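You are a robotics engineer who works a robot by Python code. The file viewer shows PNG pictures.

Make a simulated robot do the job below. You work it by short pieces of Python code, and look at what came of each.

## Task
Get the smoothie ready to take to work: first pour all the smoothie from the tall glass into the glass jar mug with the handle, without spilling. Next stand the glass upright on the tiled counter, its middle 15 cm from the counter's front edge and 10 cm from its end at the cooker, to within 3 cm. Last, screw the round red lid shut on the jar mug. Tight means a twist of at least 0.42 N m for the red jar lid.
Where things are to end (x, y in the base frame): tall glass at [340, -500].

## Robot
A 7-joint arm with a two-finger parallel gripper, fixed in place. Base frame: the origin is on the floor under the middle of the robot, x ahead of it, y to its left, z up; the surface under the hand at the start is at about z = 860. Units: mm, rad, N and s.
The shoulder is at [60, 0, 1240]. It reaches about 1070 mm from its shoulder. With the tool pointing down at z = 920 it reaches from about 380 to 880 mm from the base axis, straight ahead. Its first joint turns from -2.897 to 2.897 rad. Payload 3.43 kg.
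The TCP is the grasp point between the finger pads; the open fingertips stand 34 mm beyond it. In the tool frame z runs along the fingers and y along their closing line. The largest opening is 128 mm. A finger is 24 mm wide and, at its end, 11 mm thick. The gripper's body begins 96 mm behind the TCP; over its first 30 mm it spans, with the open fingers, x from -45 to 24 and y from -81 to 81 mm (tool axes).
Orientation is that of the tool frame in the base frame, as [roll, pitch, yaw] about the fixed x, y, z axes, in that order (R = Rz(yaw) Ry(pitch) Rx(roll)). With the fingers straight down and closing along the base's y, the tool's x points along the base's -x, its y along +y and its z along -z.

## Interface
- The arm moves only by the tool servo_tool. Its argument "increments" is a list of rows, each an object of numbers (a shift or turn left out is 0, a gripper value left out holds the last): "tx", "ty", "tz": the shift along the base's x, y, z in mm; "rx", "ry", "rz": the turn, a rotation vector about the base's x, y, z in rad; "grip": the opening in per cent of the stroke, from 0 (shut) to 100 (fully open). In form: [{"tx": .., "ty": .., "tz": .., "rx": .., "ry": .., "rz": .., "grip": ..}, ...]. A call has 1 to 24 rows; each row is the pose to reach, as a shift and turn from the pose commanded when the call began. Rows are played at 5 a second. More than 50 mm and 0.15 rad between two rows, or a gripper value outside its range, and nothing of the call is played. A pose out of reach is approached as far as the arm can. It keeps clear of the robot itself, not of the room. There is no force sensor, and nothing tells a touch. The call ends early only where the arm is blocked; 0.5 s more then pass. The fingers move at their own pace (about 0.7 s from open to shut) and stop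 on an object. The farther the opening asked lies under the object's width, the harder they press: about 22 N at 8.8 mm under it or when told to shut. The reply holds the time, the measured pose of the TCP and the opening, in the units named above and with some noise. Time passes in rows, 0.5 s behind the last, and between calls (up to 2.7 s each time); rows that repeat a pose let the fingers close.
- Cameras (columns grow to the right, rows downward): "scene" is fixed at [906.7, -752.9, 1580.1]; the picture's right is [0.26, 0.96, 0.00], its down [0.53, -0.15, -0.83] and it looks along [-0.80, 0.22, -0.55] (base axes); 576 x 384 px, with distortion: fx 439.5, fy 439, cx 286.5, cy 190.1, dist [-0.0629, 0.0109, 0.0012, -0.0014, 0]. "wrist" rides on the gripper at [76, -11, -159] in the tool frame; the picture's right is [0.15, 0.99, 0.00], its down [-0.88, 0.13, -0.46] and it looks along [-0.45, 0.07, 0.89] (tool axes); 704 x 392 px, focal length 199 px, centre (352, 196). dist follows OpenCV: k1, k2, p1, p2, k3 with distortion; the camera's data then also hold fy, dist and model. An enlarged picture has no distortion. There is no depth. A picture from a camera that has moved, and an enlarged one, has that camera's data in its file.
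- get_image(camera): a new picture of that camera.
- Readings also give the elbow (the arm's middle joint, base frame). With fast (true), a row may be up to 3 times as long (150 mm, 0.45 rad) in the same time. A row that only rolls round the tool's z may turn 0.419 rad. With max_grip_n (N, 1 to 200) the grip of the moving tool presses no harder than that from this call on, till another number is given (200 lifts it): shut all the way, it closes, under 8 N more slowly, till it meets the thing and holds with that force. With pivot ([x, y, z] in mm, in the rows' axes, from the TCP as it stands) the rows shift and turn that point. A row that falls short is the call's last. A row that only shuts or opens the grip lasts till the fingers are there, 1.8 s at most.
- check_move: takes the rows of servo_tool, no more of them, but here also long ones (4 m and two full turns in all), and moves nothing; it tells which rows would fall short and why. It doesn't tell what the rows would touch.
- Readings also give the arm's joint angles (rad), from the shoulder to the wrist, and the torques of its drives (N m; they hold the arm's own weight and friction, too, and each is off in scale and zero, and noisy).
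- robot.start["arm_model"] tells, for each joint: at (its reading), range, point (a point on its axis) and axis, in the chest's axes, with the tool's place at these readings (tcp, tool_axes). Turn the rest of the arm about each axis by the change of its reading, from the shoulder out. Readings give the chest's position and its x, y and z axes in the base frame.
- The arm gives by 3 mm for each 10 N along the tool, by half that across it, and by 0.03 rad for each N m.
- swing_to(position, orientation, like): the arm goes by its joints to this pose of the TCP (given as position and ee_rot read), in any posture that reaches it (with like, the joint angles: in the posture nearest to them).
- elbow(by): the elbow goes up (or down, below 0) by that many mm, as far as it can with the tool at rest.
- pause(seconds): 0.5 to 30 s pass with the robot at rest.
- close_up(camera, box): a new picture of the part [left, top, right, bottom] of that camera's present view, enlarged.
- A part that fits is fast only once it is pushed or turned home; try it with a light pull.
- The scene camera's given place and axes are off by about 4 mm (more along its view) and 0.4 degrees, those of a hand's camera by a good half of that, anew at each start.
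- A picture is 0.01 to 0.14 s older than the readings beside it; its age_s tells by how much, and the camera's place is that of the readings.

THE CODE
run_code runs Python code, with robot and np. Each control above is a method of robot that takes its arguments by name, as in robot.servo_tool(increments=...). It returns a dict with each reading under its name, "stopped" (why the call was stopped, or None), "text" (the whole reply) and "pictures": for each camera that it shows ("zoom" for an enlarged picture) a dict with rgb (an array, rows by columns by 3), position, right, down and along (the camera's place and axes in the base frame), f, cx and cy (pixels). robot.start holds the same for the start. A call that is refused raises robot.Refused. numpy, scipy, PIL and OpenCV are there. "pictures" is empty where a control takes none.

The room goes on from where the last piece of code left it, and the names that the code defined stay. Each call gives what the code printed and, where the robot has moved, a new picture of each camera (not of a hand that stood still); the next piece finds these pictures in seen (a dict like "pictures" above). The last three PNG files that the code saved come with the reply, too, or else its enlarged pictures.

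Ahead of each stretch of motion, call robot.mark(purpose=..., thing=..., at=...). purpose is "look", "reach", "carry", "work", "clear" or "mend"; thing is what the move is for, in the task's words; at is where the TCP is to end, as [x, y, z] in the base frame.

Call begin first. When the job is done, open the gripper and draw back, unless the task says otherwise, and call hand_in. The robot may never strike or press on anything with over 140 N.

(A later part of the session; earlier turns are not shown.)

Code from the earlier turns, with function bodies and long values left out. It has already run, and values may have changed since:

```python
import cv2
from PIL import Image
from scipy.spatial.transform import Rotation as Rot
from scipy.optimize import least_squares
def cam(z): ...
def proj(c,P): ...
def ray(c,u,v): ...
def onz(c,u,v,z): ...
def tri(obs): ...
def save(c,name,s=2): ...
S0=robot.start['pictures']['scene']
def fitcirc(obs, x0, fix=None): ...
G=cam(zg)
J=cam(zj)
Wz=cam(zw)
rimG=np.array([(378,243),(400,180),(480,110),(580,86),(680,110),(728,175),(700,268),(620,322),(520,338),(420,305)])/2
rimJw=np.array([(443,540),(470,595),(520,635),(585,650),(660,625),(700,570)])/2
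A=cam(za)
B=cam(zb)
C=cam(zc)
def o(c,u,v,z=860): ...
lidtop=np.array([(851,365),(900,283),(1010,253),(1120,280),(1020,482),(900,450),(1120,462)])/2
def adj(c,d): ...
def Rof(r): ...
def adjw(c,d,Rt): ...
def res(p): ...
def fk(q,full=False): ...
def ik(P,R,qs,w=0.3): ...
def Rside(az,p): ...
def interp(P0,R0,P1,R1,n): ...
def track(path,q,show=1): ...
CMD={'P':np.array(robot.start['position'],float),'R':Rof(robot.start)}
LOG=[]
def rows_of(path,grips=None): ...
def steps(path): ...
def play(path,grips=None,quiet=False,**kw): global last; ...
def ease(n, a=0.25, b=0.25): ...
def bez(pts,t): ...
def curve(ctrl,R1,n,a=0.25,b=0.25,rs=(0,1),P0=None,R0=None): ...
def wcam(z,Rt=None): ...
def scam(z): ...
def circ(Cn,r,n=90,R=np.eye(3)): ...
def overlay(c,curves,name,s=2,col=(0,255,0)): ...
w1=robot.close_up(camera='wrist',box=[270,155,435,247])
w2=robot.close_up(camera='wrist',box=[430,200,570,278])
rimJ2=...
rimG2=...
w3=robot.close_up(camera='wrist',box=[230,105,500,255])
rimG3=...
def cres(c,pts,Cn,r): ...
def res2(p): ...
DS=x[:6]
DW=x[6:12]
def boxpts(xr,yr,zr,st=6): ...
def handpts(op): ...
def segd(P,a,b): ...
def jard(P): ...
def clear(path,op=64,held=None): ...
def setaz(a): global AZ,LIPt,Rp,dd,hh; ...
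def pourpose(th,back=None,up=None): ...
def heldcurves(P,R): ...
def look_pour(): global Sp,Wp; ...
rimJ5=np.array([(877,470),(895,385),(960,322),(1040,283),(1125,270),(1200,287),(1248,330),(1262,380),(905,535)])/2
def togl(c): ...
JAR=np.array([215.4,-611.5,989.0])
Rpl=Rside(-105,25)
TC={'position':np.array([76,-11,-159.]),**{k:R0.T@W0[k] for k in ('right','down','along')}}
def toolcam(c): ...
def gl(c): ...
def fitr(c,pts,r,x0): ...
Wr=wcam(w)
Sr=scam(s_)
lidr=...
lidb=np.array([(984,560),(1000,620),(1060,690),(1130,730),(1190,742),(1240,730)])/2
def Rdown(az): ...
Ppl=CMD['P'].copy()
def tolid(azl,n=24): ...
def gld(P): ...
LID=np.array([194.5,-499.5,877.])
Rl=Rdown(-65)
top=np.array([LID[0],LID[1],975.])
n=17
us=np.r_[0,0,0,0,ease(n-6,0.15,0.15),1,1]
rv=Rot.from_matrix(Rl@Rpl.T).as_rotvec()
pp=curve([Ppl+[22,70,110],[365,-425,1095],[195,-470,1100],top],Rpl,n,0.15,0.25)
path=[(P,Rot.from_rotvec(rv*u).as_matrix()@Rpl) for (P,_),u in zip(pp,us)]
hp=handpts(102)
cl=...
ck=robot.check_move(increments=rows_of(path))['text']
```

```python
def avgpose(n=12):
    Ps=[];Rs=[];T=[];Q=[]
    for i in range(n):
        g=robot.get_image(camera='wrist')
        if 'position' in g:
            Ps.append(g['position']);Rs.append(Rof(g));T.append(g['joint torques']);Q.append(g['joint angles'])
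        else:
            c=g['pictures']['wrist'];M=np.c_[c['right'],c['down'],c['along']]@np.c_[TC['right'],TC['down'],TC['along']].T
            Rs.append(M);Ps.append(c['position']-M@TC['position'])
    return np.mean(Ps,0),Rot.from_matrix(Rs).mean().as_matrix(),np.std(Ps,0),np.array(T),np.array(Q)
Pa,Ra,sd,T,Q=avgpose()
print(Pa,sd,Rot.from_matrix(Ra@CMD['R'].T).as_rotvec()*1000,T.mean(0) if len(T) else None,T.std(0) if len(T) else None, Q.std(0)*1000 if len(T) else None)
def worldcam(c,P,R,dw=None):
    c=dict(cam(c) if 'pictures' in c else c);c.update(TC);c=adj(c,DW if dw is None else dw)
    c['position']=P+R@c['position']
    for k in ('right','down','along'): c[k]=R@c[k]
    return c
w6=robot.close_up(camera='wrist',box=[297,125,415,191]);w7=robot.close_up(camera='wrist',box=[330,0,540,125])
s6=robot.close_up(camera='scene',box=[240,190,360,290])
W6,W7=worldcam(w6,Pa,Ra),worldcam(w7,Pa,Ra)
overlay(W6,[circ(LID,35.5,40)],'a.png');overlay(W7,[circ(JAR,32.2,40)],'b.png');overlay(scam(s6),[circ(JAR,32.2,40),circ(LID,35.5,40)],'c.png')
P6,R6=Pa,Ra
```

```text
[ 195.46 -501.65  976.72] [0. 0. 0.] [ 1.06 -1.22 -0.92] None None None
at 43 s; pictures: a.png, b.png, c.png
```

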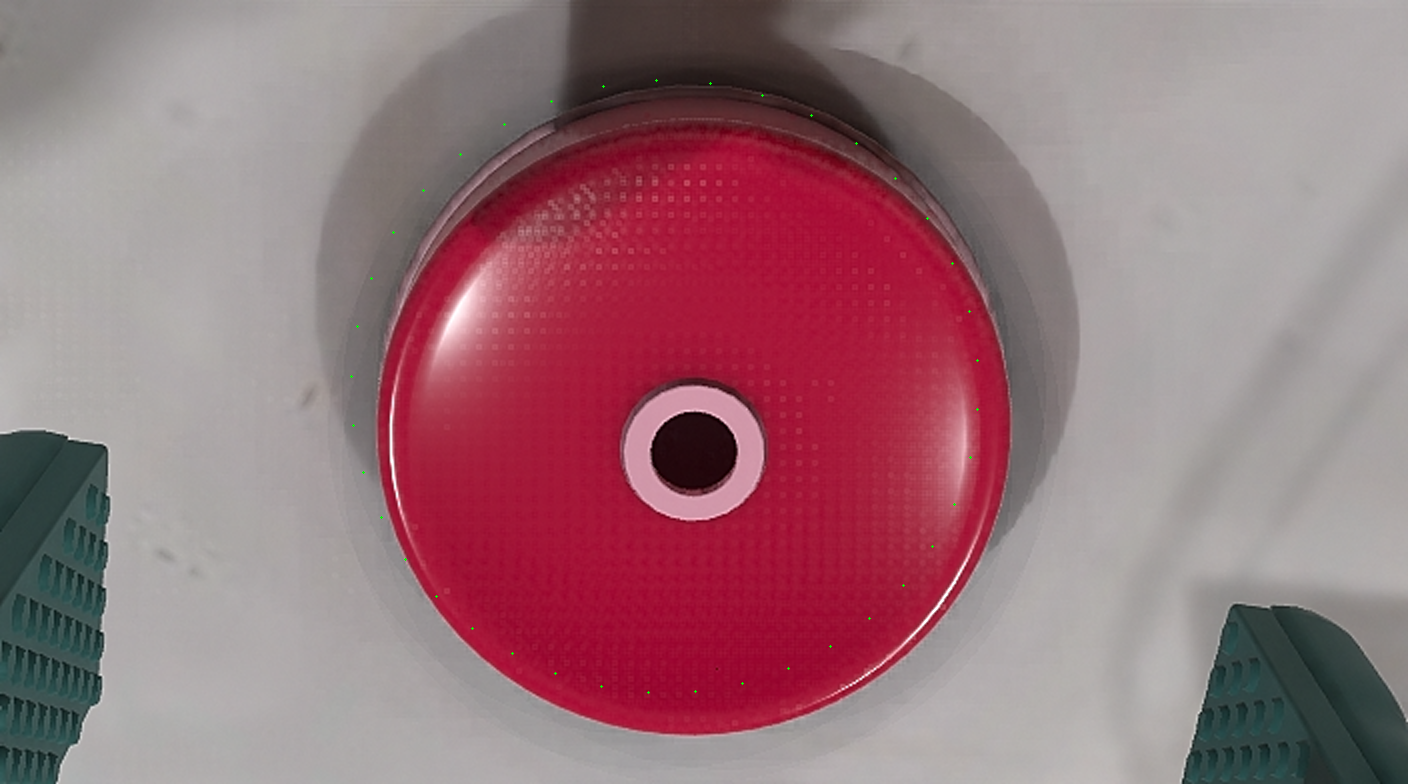

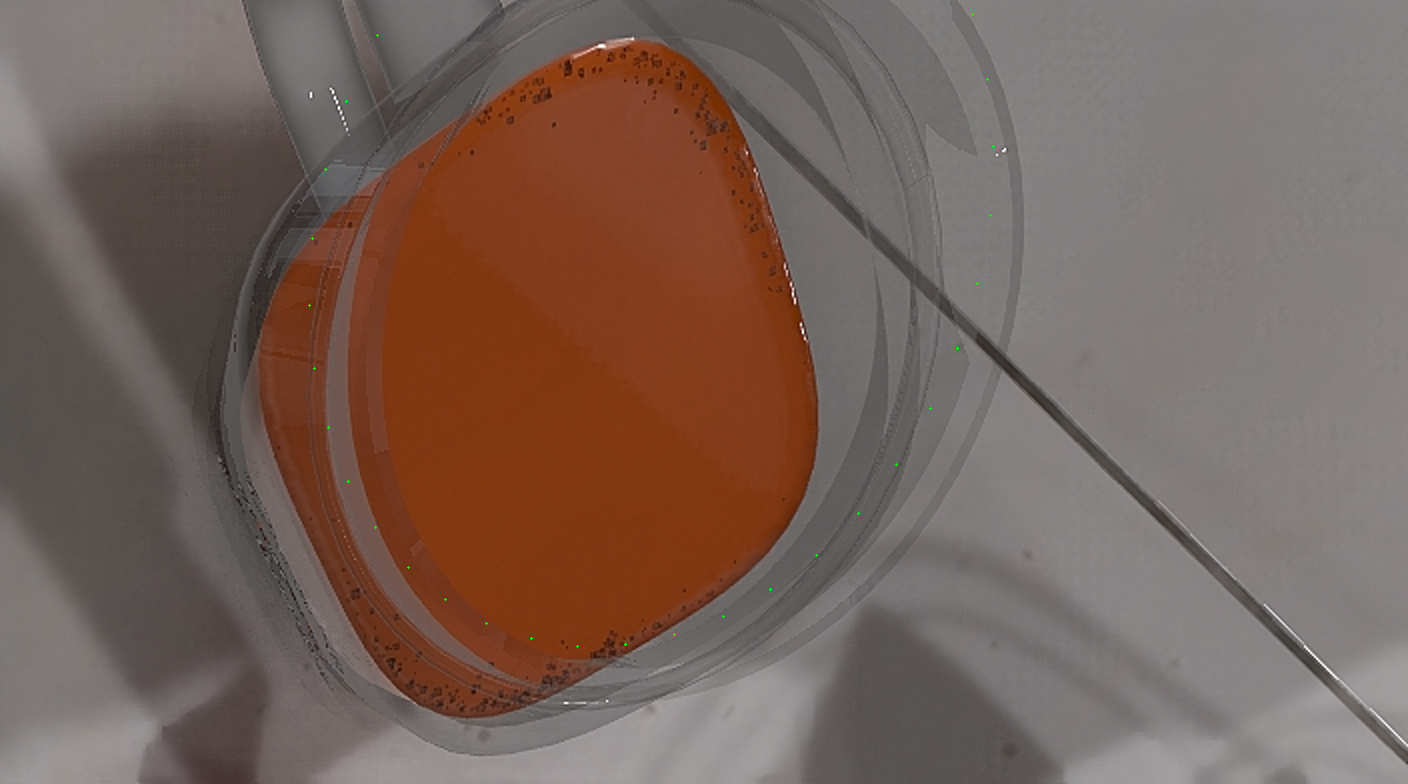

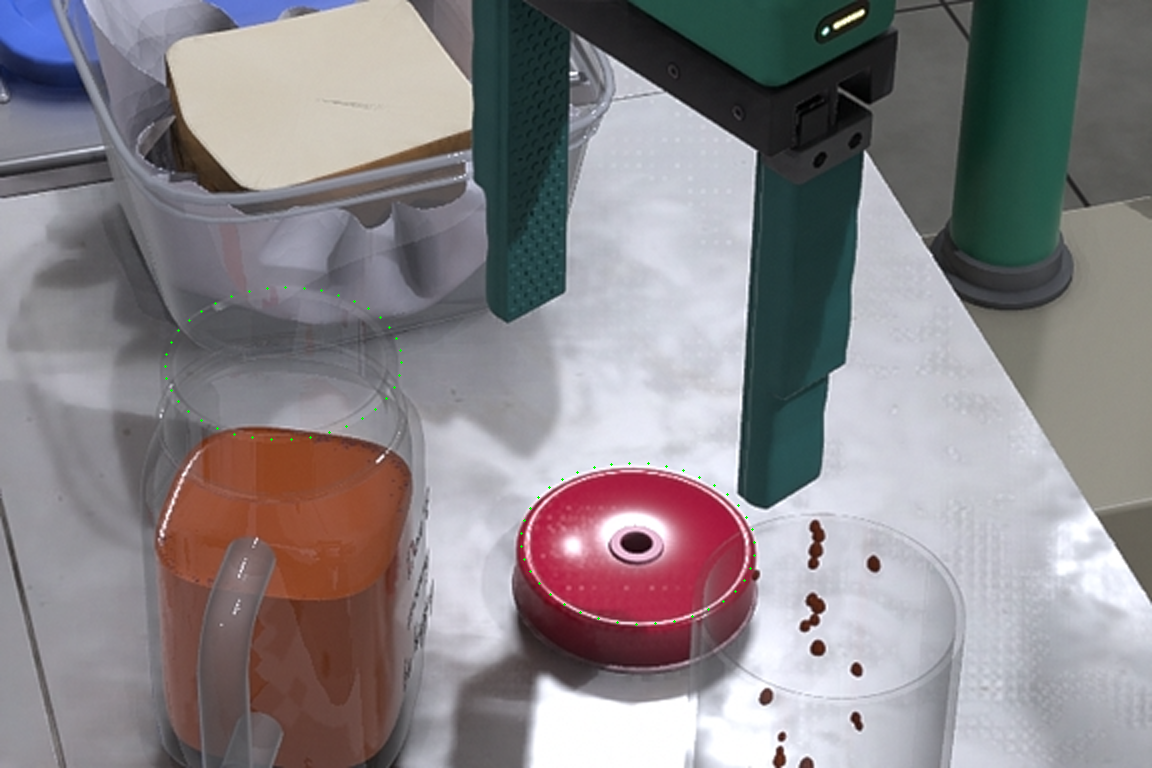

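```python
def enh(c,name,s=2,clip=4):
    g=cv2.cvtColor(c['rgb'],cv2.COLOR_RGB2GRAY);g=cv2.resize(g,None,fx=s,fy=s,interpolation=cv2.INTER_CUBIC).astype(np.float32)
    h=cv2.GaussianBlur(g,(0,0),1.2)-cv2.GaussianBlur(g,(0,0),12)
    Image.fromarray(np.clip(128+clip*1.5*h,0,255).astype(np.uint8)).save(name)
enh(W7,'a.png')
s7=robot.close_up(camera='scene',box=[215,218,311,282]);enh(cam(s7),'b.png')
s8=robot.close_up(camera='scene',box=[272,216,368,280]);save(cam(s8),'c.png')
for r_ in LOG: print(np.array(r_['position'])-fk(np.array(r_['joint angles']))[0], Rot.from_matrix(Rof(r_)@fk(np.array(r_['joint angles']))[1].T).as_rotvec()*1000)
```

```text
[-1.03  0.04  1.45] [-1.22  0.21  2.27]
[-1.37  0.19 -1.2 ] [ 1.61 -1.47 -1.87]
[-2.96 -2.09  0.03] [ 0.97 -0.65 -1.12]
[-3.17 -0.72 -0.82] [-0.43 -1.1  -1.26]
[-0.73 -0.59 -0.16] [-0.6  -2.21  2.35]
[-1.22 -0.52  1.29] [-1.59  0.12 -1.26]
[-2.21 -1.48  0.25] [-0.51 -0.35  0.26]
[-2.39 -1.61  0.1 ] [-1.48 -1.6  -0.88]
[-0.57 -0.33  0.8 ] [0.63 0.39 2.08]
at 43 s; pictures: a.png, b.png, c.png
```

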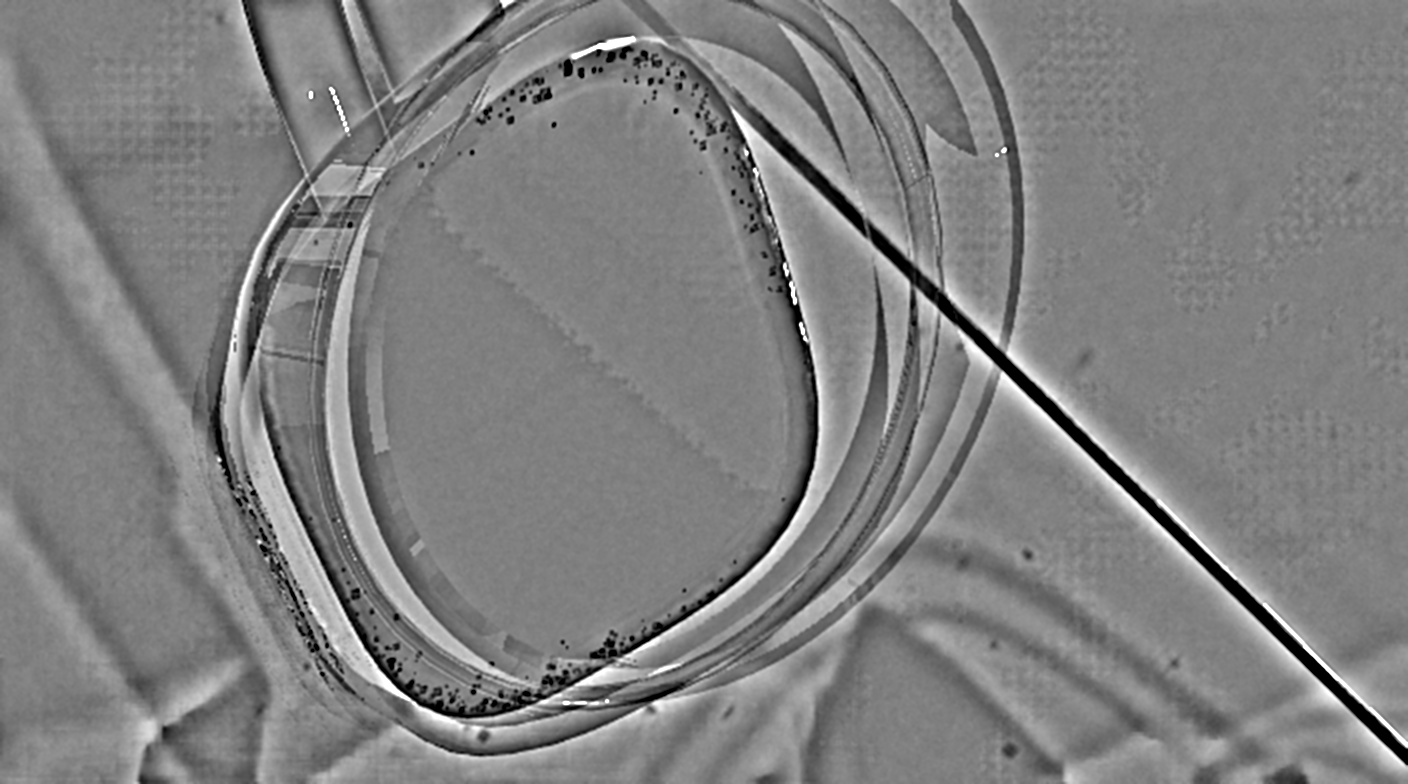

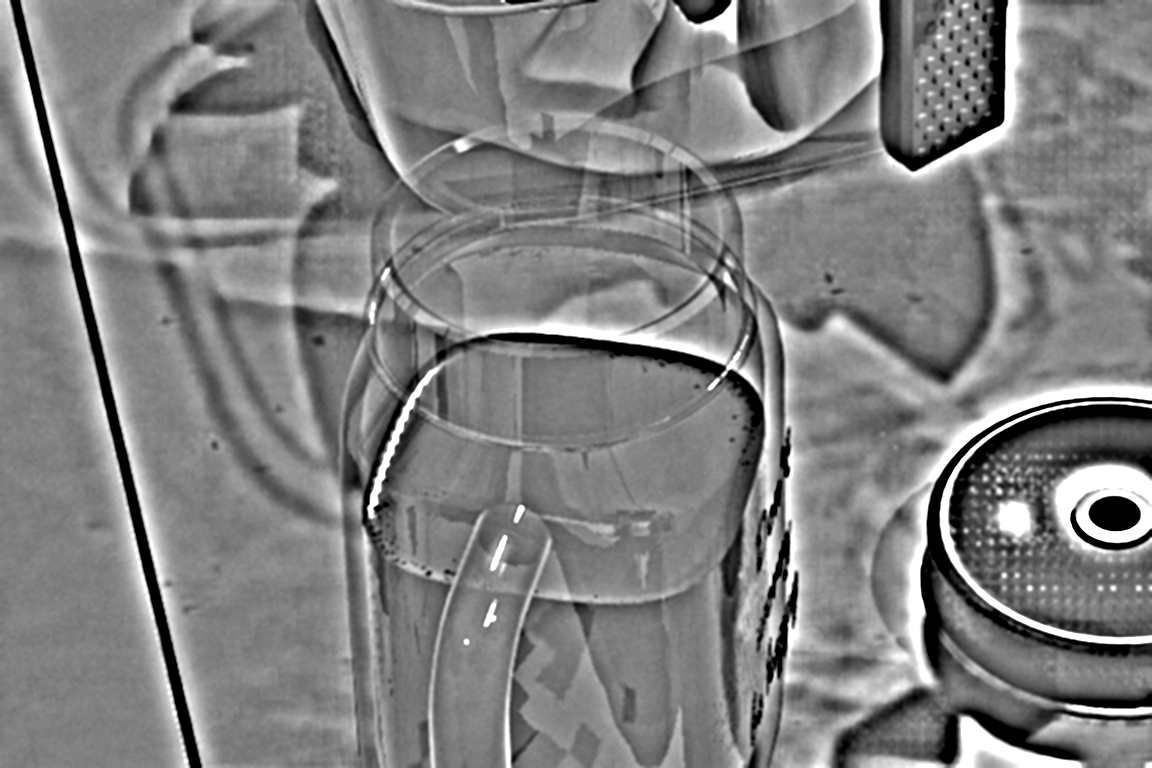

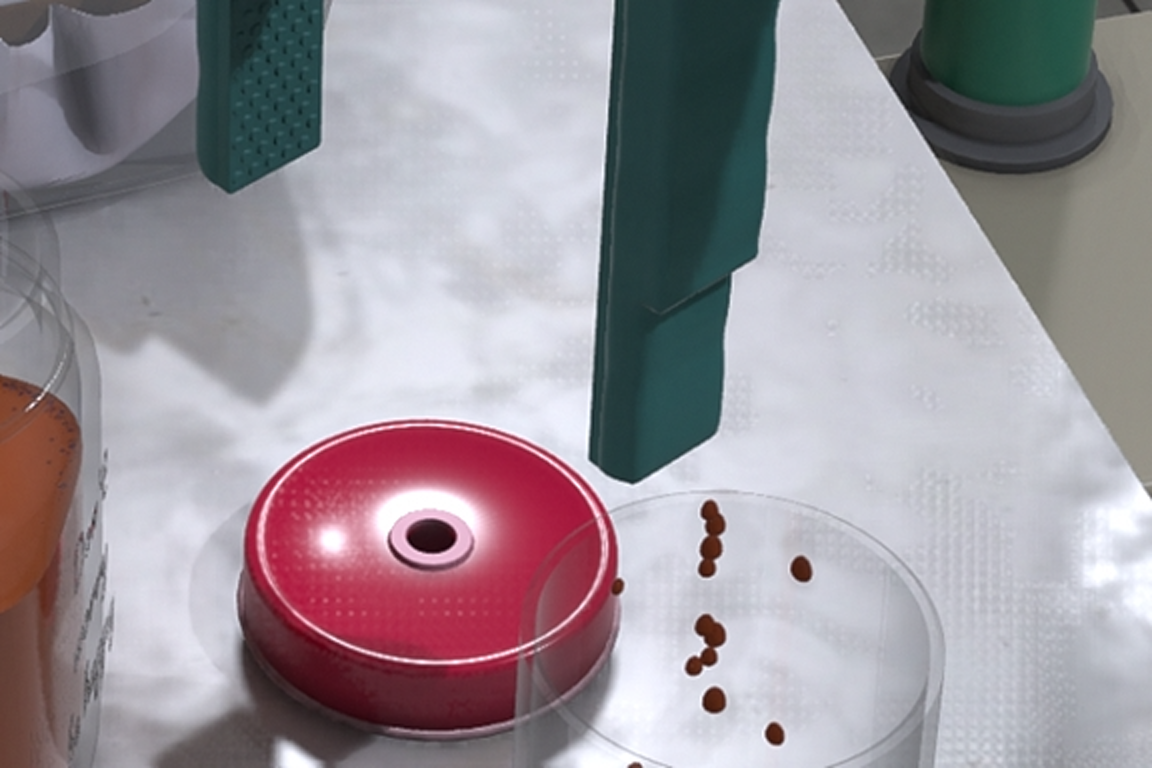

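```python
FKoff=np.mean([np.array(r_['position'])-fk(np.array(r_['joint angles']))[0] for r_ in LOG],0)
def best(r_):
    P,R=fk(np.array(r_['joint angles']))
    return 0.6*(P+FKoff)+0.4*np.array(r_['position']),Rot.from_matrix([R,R,Rof(r_)]).mean().as_matrix()
VP=[best(r_) for r_ in (robot.start,LOG[0],LOG[1],LOG[3],LOG[6],LOG[8])]
rimJ7=np.array([(1024,220),(1012,110),(985,45),(1005,372),(972,463),(920,545),(860,603),(790,650),(720,685),(367,350),(375,450),(411,548),(378,255),(505,650)])/2
rimJs=np.array([(372,240),(392,190),(457,140),(560,112),(660,135),(720,180),(743,228),(720,285),(660,332),(550,357),(440,327),(392,285)])/2
lid6=np.array([(378,420),(400,310),(470,205),(580,138),(700,119),(820,147),(930,222),(993,320),(1011,430),(985,555),(915,650),(810,715),(690,736),(560,709),(460,635),(398,535)])/2
def rayd(c,u,v,P):
    d=ray(c,u,v);e=P-c['position'];e=e-d*(e@d);return [e@c['right'],e@c['down']]
def res3(p):
    ds=p[:6];dw=p[6:12];yj,xs,zc=p[12:15];lid=p[15:18];g=p[18:22];j=p[22:26];fh,fz,fo=p[26:29];lz,lr=p[29:31];n=p[31:].reshape(-1,6)
    poses=[(P+k[:3],Rot.from_rotvec(k[3:]).as_matrix()@R) for (P,R),k in zip(VP,n)]
    W=lambda c,i: worldcam(c,*poses[i],dw)
    a,b,jj,c,w=adj(A,ds),adj(B,ds),adj(J,ds),W(C,0),W(Wz,0)
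    r=[]
    r+=list(o(a,935,556,zc)[:2]-[440,-350]); r+=list(o(a,265,722,zc)[:2]-[440,yj]); r+=list(o(a,112,72,zc)[:2]-[xs,yj])
    r+=[o(a,585,0,zc)[1]+350]; r+=list(o(b,1027,208,zc)[:2]-[xs,-350])
    r+=list(o(c,551,166,zc)[:2]-[xs,yj]); r+=[o(c,529,692,zc)[1]-yj]; r+=list(o(c,1062,240,zc)[:2]-[xs,-350]); r+=[o(c,918,738,zc)[1]+350]
    wr=W(Wr,4);w7_=W(w7,5);w6_=W(w6,5)
    r+=list(o(wr,143,188,zc)[:2]-[440,yj])+[o(wr,1400,168,zc)[1]-yj,o(wr,104,690,zc)[0]-440,o(w7_,1000,362,zc)[1]-yj,o(w7_,1400,752,zc)[1]-yj]
    sc=adj(cam(s8),ds)
    for cc,u,v in ((jj,1018,361),(sc,431,538),(w,1033,297),(wr,1165,571),(w6_,693,452)): r+=list(np.array(rayd(cc,u/2,v/2,lid))/0.4)
    r+=list(np.array(cres(w6_,lid6,[lid[0],lid[1],lz],lr)+cres(wr,lidr,[lid[0],lid[1],lz],lr))/1.5)
    r+=list(np.array(cres(adj(G,ds),rimG,g,g[3])+cres(W(w1,1),rimG2,g,g[3])+cres(W(w3,2),rimG3,g,g[3]))/1.0)
    r+=list(np.array(cres(adj(cam(s7),ds),rimJs,j,j[3])+cres(w,rimJw,j,j[3])+cres(W(w2,1),rimJ2,j,j[3])+cres(W(Wp,3),rimJ5,j,j[3])+cres(w7_,rimJ7,j,j[3]))/0.8)
    P,R=poses[5];h=48.4+fo
    for cc,u,v,t in ((sc,231,193,(fh,h,fz)),(sc,321,146,(-fh,h,fz)),(sc,633,484,(fh,-h-11,fz)),(sc,719,435,(-fh,-h-11,fz)),(sc,589,459,(fh,-h,fz)),(w6_,107,445,(fh,-h,fz)),(w6_,1233,604,(fh,h,fz))):
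        r+=list(np.array(rayd(cc,u/2,v/2,P+R@np.array(t)))/0.7)
    r+=[(fh-12)/1,(fz-34)/1,fo/1]
    r+=list(ds[:3]/4)+list(ds[3:]/0.006)+list(dw[:3]/2)+list(dw[3:]/0.004)+[(zc-860)/2]
    r+=list((n/[.7,.7,.7,.0015,.0015,.0015]).ravel())
    return np.array(r)
s3=least_squares(res3,np.r_[DS,DW,-681,-51,859,194,-499,877,307.5,-773,987,33.6,215,-611,989,32,12,34,0,875,35.5,np.zeros(36)],x_scale='jac')
x3=s3.x;print('ds',x3[:3],x3[3:6]*57.3,'dw',x3[6:9],x3[9:12]*57.3);print(x3[12:15],'lid',x3[15:18],x3[29:31],'glass',x3[18:22],'jar',x3[22:26],'fing',x3[26:29]);print(x3[31:].reshape(-1,6)*[1,1,1,1e3,1e3,1e3]);print(s3.fun.round(1))
print('pose now',VP[5][0]+x3[-6:-3],CMD['P'],Rot.from_matrix(Rot.from_rotvec(x3[-3:]).as_matrix()@VP[5][1]@CMD['R'].T).as_rotvec()*1e3)
print(np.sqrt(np.diag(np.linalg.inv(s3.jac.T@s3.jac)))[[15,16,17,22,23,24]])
```

```text
ds [6.72 0.18 5.23] [-0.01 -0.12 -0.2 ] dw [ 3.96 -2.14 -4.2 ] [ 0.04  0.18 -0.03]
[-682.45  -56.99  859.49] lid [ 191.36 -499.97  877.17] [876.47  36.43] glass [ 305.17 -774.94  989.44   34.16] jar [ 210.47 -612.64  989.42   32.29] fing [11.32 34.    1.19]
[[ 0.48  0.27  0.22  0.43 -0.85 -0.79]
 [ 0.05 -0.5  -0.02  0.12  0.16  0.89]
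 [ 0.31 -0.53 -0.57  0.18 -0.06  0.01]
 [ 0.13 -0.19 -0.51  0.06 -0.2   0.04]
 [ 1.86  0.61  0.72  0.15 -0.71  0.72]
 [ 1.14 -0.11  0.07 -1.73 -0.11  0.92]]
[-1.9 -0.4 -1.6 -0.9  0.  -0.8  0.4  0.9  0.8  0.6  0.4  0.  -1.5 -0.6
  0.6 -2.3 -0.4 -0.1 -2.7  0.9  0.8  0.7 -0.   0.5 -0.1  0.2  0.   0.2
 -0.3  0.6 -1.4 -0.   0.1  0.3  0.2 -0.  -0.3 -0.2 -0.1 -0.1  0.2  0.2
  0.2  0.2  0.2 -0.  -0.1  0.7  0.1 -0.5  0.2  0.4 -0.6 -0.8 -0.7 -0.1
  0.6  0.6 -0.6 -0.2 -0.4 -0.8 -0.7  0.5  0.6 -0.1 -0.5 -0.4 -0.   0.2
 -0.1 -0.  -0.  -0.  -0.1 -0.3 -0.4 -0.7  0.5  0.3  0.3 -0.4  0.1  0.4
  0.5  0.2  0.3  0.9  0.5  0.5 -0.1 -0.1  1.9 -0.2 -0.6  0.5  0.1  0.6
  1.3 -0.5 -0.8 -0.2 -1.1  0.2  1.  -0.6 -1.2 -0.1 -0.  -0.1 -0.1 -0.3
  0.   0.5 -0.5 -0.1  0.8  0.6  0.7 -0.1 -1.   1.2  0.6  0.1 -0.3 -0.3
  0.5  1.6  1.3 -0.7 -0.3 -0.5 -0.3  0.3  0.4 -0.2 -0.6  0.  -0.6 -0.7
 -1.  -0.3 -1.3 -0.  -0.1 -0.7 -0.2 -0.8  1.1 -0.1 -0.3 -0.4 -0.5  1.7
  0.5  0.9  0.2 -0.7 -0.   1.2  1.7  0.   1.3 -0.  -0.3 -0.6  2.  -1.1
 -2.1  0.2  0.8 -0.1 -0.3  0.7  0.4  0.3  0.3 -0.6 -0.5  0.1 -0.7 -0.
  0.1  0.1  0.6  0.4 -0.8 -0.8  0.1 -0.   0.   0.2 -0.3 -0.7  0.  -0.1
  0.   2.7  0.9  1.   0.1 -0.5  0.5  1.6 -0.2  0.1 -1.2 -0.1  0.6]
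pose now [ 195.14 -499.98  976.2 ] [ 194.5 -499.5  975. ] [ 0.82  0.35 -4.01]
[0.55 0.4  0.73 0.55 0.42 0.62]
at 43 s; pictures: none, as the robot has not moved
```

```python
nprior=6+6+1+36
def res4(p):
    r=res3(p);k=len(r)-nprior
    ds=p[:3];dw=p[6:9]
    r[k:k+3]=[ds@S0['right']/3,ds@S0['down']/3,ds@S0['along']/7]
    r[k+6:k+9]=[dw@TC['right']/1.7,dw@TC['down']/1.7,dw@TC['along']/4]
    r[[0,2,14-0+0]]*=[0.4,0.4,1];r[15]*=0.4;r[18]*=0.4
    return r
s4=least_squares(res4,x3,x_scale='jac');x4=s4.x
print('ds',x4[:3],x4[3:6]*57.3,'dw',x4[6:9],x4[9:12]*57.3);print(x4[12:15],'lid',x4[15:18],x4[29:31],'glass',x4[18:22],'jar',x4[22:26],'fing',x4[26:29]);print(x4[31:].reshape(-1,6)*[1,1,1,1e3,1e3,1e3])
DS=x4[:6];DW=x4[6:12];LID=x4[15:18].copy();JAR=x4[22:25].copy()
OFF=np.array([0.4,-1.0,1.3])   # true pose minus commanded
Pl=np.array([LID[0],LID[1],897.0])-OFF
print(Pl)
robot.mark(purpose='reach',thing='round red lid',at=Pl.tolist())
r=play(curve([Pl+[0,0,40],Pl],Rl,6,0.3,0.55),[76,76,74,72,70,70])
w8=robot.close_up(camera='wrist',box=[260,130,450,236]);s9=robot.close_up(camera='scene',box=[262,226,358,290])
save(cam(w8),'a.png');save(cam(s9),'b.png')
```

```text
ds [3.   0.2  3.29] [ 0.06 -0.16 -0.2 ] dw [ 3.71 -1.6  -3.43] [ 0.03  0.16 -0.05]
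[-682.    -57.25  859.26] lid [ 190.61 -499.95  877.47] [876.78  36.27] glass [ 304.81 -774.12  989.85   33.95] jar [ 209.9  -612.42  989.44   32.17] fing [11.35 33.66  0.92]
[[ 0.28 -0.    0.17  0.03 -0.43 -1.15]
 [-0.09 -0.24  0.07  0.26  0.23  0.81]
 [ 0.06 -0.34 -0.3   0.13 -0.08  0.01]
 [-0.34 -0.04 -0.36  0.1  -0.05  0.08]
 [ 0.5   0.29  0.22  0.18 -0.31  0.12]
 [ 0.94 -0.08  0.22 -1.3  -0.03  0.99]]
[ 190.21 -498.95  895.7 ]
t 44.8 pos [190.9, -500.2, 894.8] err [ 0.69 -1.25 -0.9 ] rot err [ 5.6 -2.5 -5.5] open 89.7
  q [0.394, 1.344, 1.62, 1.957, 1.796, 1.616, -1.213] tau [0.19, 25.74, -12.75, 3.6, 0.22, -0.25, -0.08] elbow [436.5, -201.6, 1140.2]
at 45 s; pictures: scene, wrist, a.png, b.png
```

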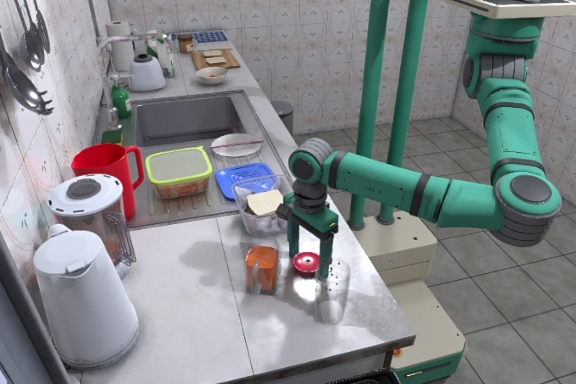

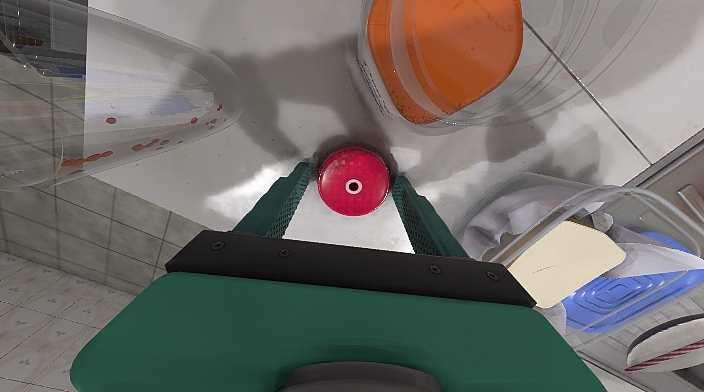

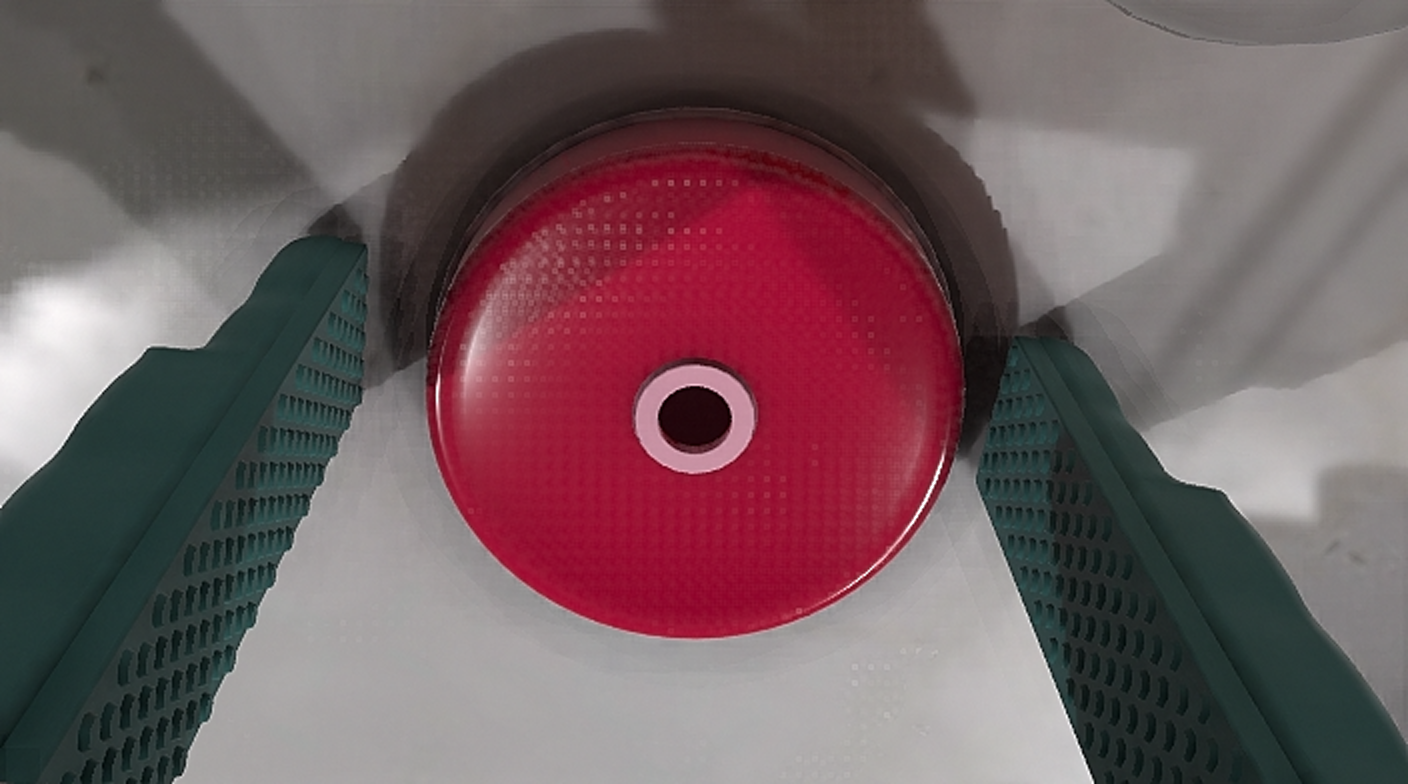

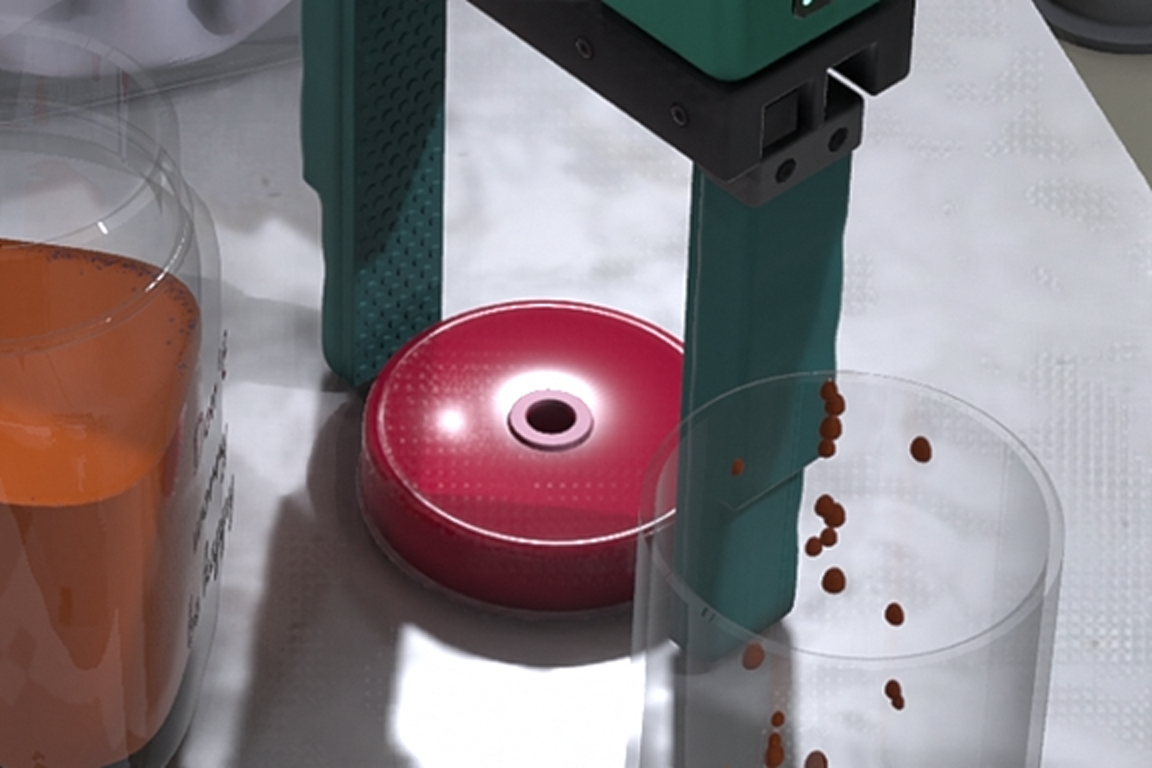

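```python
lid8=np.array([(428,390),(445,300),(510,210),(600,157),(700,142),(810,167),(900,235),(948,310),(963,395),(940,485),(880,567),(790,622),(690,638),(580,613),(500,558),(445,475)])/2
T8=toolcam(w8)
for z in (17,18,19,20,21): print(z,onz(T8,694/2,418/2,z),fitcirc([(T8,lid8)],[0,0,z+1.5,36],z+1.5))
P8,R8=best(last);print(P8,Rot.from_matrix(R8@CMD['R'].T).as_rotvec()*1e3,'lid in tool',R8.T@(LID-P8))
print(tri([(worldcam(w8,P8,R8),694/2,418/2),(scam(s9),551/2,419/2)]))
w9=robot.close_up(camera='wrist',box=[370,0,690,178]);W9=worldcam(w9,P8,R8)
overlay(W9,[circ(JAR,32.2,60)],'a.png');enh(W9,'b.png')
```

```text
17 [-0.4   0.94 17.  ] (array([ 0.1,  1. , 18.5, 35.9]), np.float64(0.23))
18 [-0.85  1.02 18.  ] (array([-0.4,  1. , 19.5, 36.1]), np.float64(0.23))
19 [-1.3   1.09 19.  ] (array([-0.8,  1.1, 20.5, 36.3]), np.float64(0.23))
20 [-1.74  1.17 20.  ] (array([-1.2,  1.2, 20.2, 36.5]), np.float64(0.23))
21 [-2.19  1.24 21.  ] (array([ -1.7,   1.3, -19.9,  36.7]), np.float64(0.24))
[ 191.12 -500.08  895.31] [ 5.69 -1.55 -5.21] lid in tool [-0.25  0.48 17.84]
(array([ 189.66, -499.49,  876.38]), [0.1984578706074835, 0.19845787060737613])
at 45 s; pictures: a.png, b.png
```

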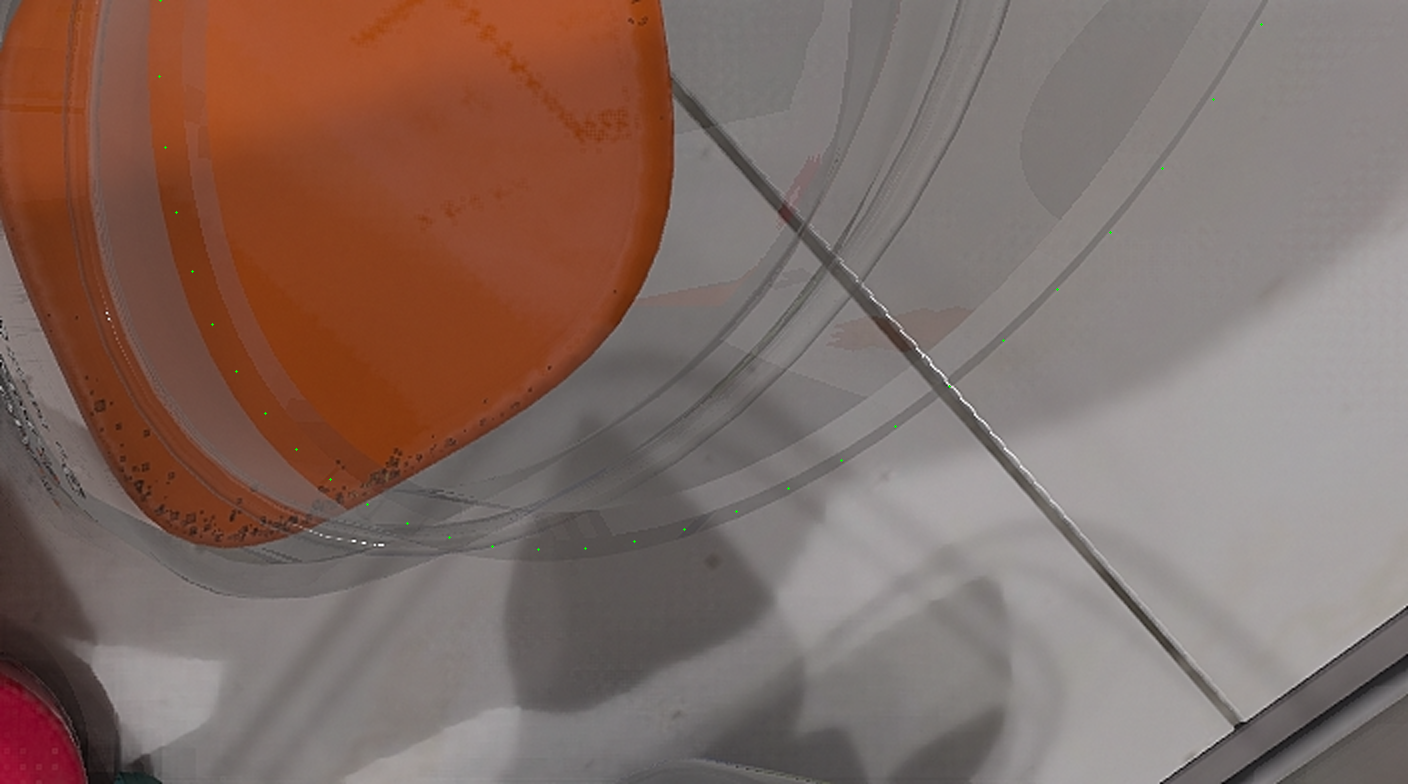

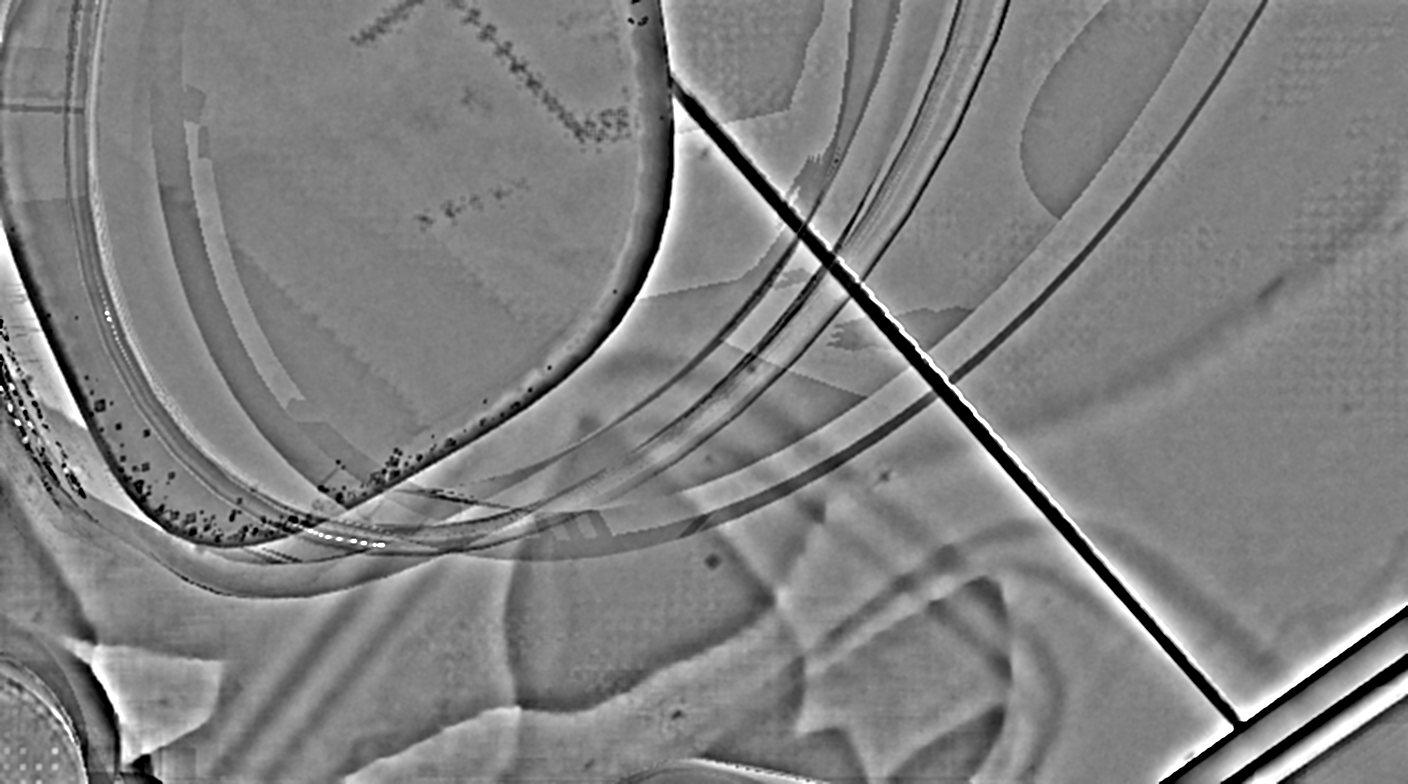

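```python
robot.mark(purpose='reach',thing='round red lid',at=Pl.tolist())
r=play([(CMD['P'],CMD['R'])],[0])
w10=robot.close_up(camera='wrist',box=[260,130,450,236]);save(cam(w10),'a.png')
Ph=np.array([JAR[0],JAR[1],1038.])-[0.6,-1.0,0.5]
def carrylid(azl,n=17):
    pp=curve([CMD['P']+[0,0,140],[CMD['P'][0]+2,CMD['P'][1]-10,1085],Ph+[0,0,45],Ph],CMD['R'],n,0.22,0.3)
    us=np.r_[0,ease(n-1,0.12,0.15)]
    return [(P,Rdown(-65+(azl+65)*u)) for (P,_),u in zip(pp,us)]
lidt=np.vstack([circ([0,0,z],37,40) for z in (19,27,36)])
for azl in (40,45):
    path=carrylid(azl);hp=handpts(72);hp['lid']=lidt
    print(azl,steps(path),[(round(min(gld(v@R.T+P).min() for v in hp.values())),round(min(jard(v@R.T+P).min() for v in hp.values()))) for P,R in path])
    q=track(path,np.array(last['joint angles']),6)
    print(robot.check_move(increments=rows_of(path))['text'])
```

```text
t 46.0 pos [190.6, -500.3, 894.3] err [ 0.39 -1.35 -1.4 ] rot err [-2.1 -0.3 -6.5] open 73.8
  q [0.391, 1.342, 1.621, 1.962, 1.803, 1.609, -1.213] tau [0.72, 26.75, -12.55, 3.24, 0.16, -0.14, -0.2] elbow [437.1, -200.4, 1139.2]
40 (np.float64(20.99309554421942), 0.1324129851585295) [(37, 32), (40, 32), (50, 32), (68, 32), (75, 31), (78, 28), (78, 20), (77, 23), (78, 21), (83, 32), (90, 40), (96, 42), (100, 37), (102, 29), (102, 20), (102, 14), (102, 12)]
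[ 190.92 -502.87  982.43] [ 0.42  1.42  1.47  1.98  1.67  1.73 -1.78] 0.0 elbow [ 438. -210. 1177.] wr [ 191. -503. 1233.]
[ 203.36 -575.92 1067.22] [ 0.55  1.54  1.35  1.72  1.57  1.79 -2.46] 0.0 elbow [ 411. -260. 1233.] wr [ 203. -576. 1318.]
[ 209.3  -611.42 1037.5 ] [ 0.6   1.51  1.38  1.6   1.63  1.76 -2.89] 0.0 elbow [ 396. -279. 1219.] wr [ 209. -611. 1289.]
every row is in reach
45 (np.float64(20.99309554421942), 0.13871836540417376) [(37, 32), (40, 32), (50, 32), (69, 32), (75, 31), (78, 27), (78, 19), (77, 22), (78, 21), (84, 32), (90, 40), (96, 42), (100, 37), (102, 29), (102, 20), (102, 14), (102, 12)]
[ 190.92 -502.87  982.43] [ 0.42  1.42  1.46  1.98  1.67  1.73 -1.8 ] 0.0 elbow [ 438. -210. 1177.] wr [ 191. -503. 1233.]
[ 203.36 -575.92 1067.22] [ 0.55  1.53  1.35  1.72  1.58  1.8  -2.52] 0.0 elbow [ 411. -260. 1232.] wr [ 203. -576. 1318.]
[ 209.3  -611.42 1037.5 ] [ 0.6   1.5   1.38  1.6   1.63  1.76 -2.97] 0.0 elbow [ 396. -279. 1218.] wr [ 209. -611. 1289.]
every row is in reach
at 46 s; pictures: scene, wrist, a.png
```

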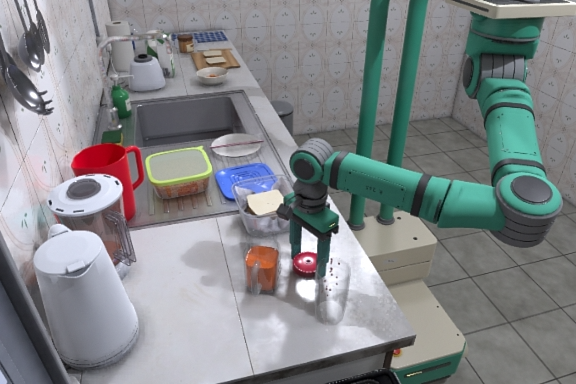

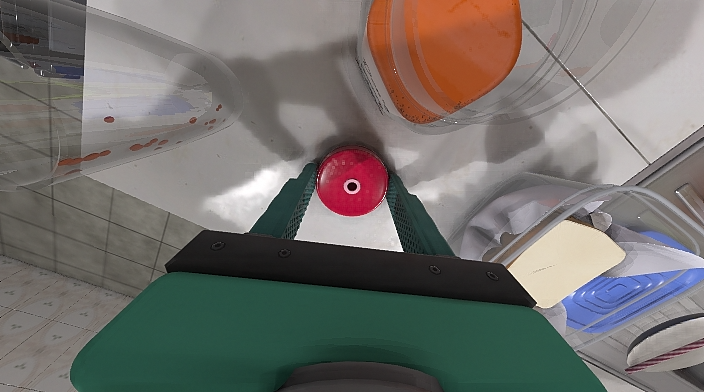

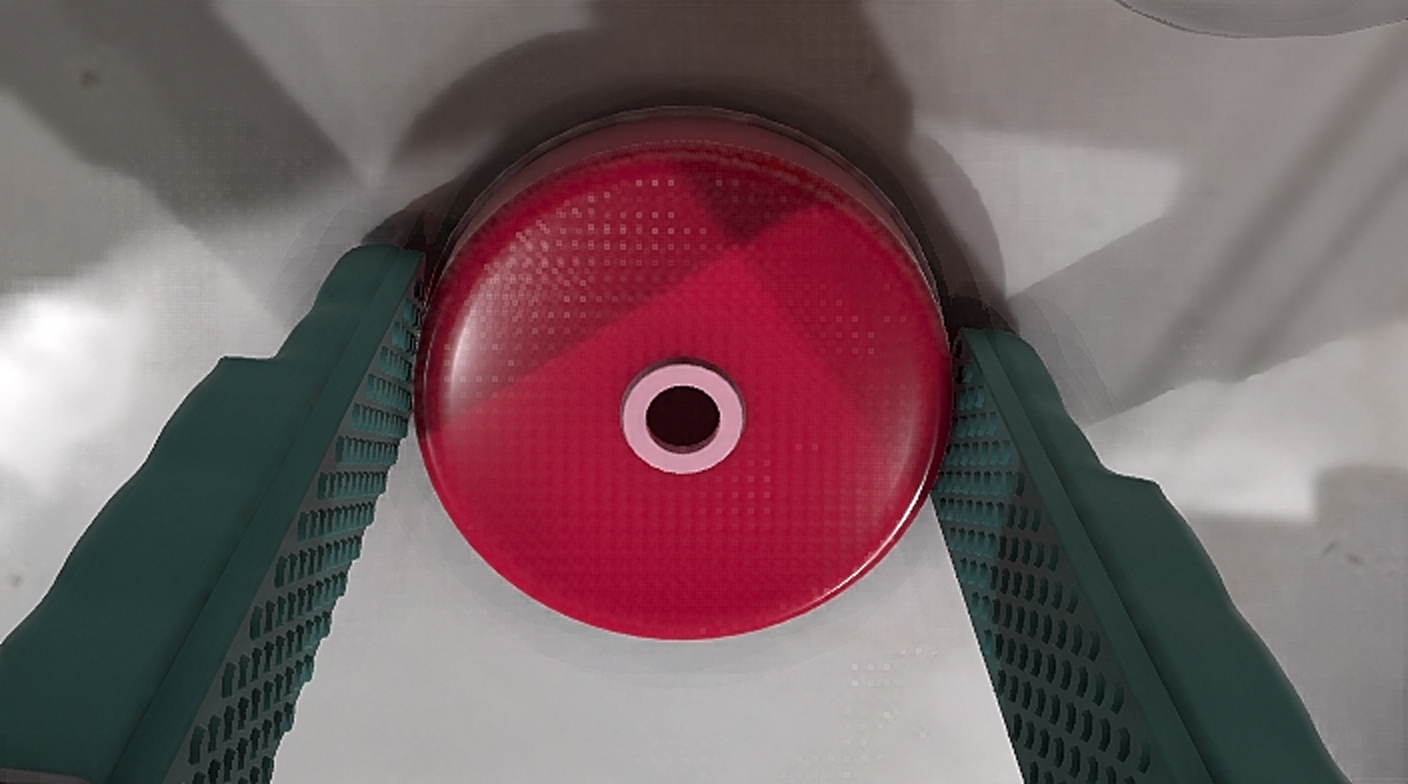

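```python
path=carrylid(40)
robot.mark(purpose='carry',thing='round red lid',at=Ph.tolist())
r=play(path)
w11=robot.close_up(camera='wrist',box=[260,110,450,236]);s11=robot.close_up(camera='scene',box=[215,200,311,264])
P11,R11=best(r);print(P11,Rot.from_matrix(R11@CMD['R'].T).as_rotvec()*1e3)
save(cam(w11),'a.png');save(cam(s11),'b.png');enh(cam(s11),'c.png')
```

```text
t 49.9 pos [211.0, -613.2, 1038.2] err [ 1.7  -1.78  0.7 ] rot err [-0.8  1.9 -0.1] open 73.8
  q [0.588, 1.616, 1.504, 1.592, 1.524, 1.634, -2.88] tau [0.14, 31.38, -12.51, 0.75, 0.2, -0.19, -0.03] elbow [400.2, -273.9, 1261.8]
[ 210.26 -613.09 1038.4 ] [-1.68  1.69 -1.09]
at 50 s; pictures: scene, wrist, a.png, b.png, c.png
```

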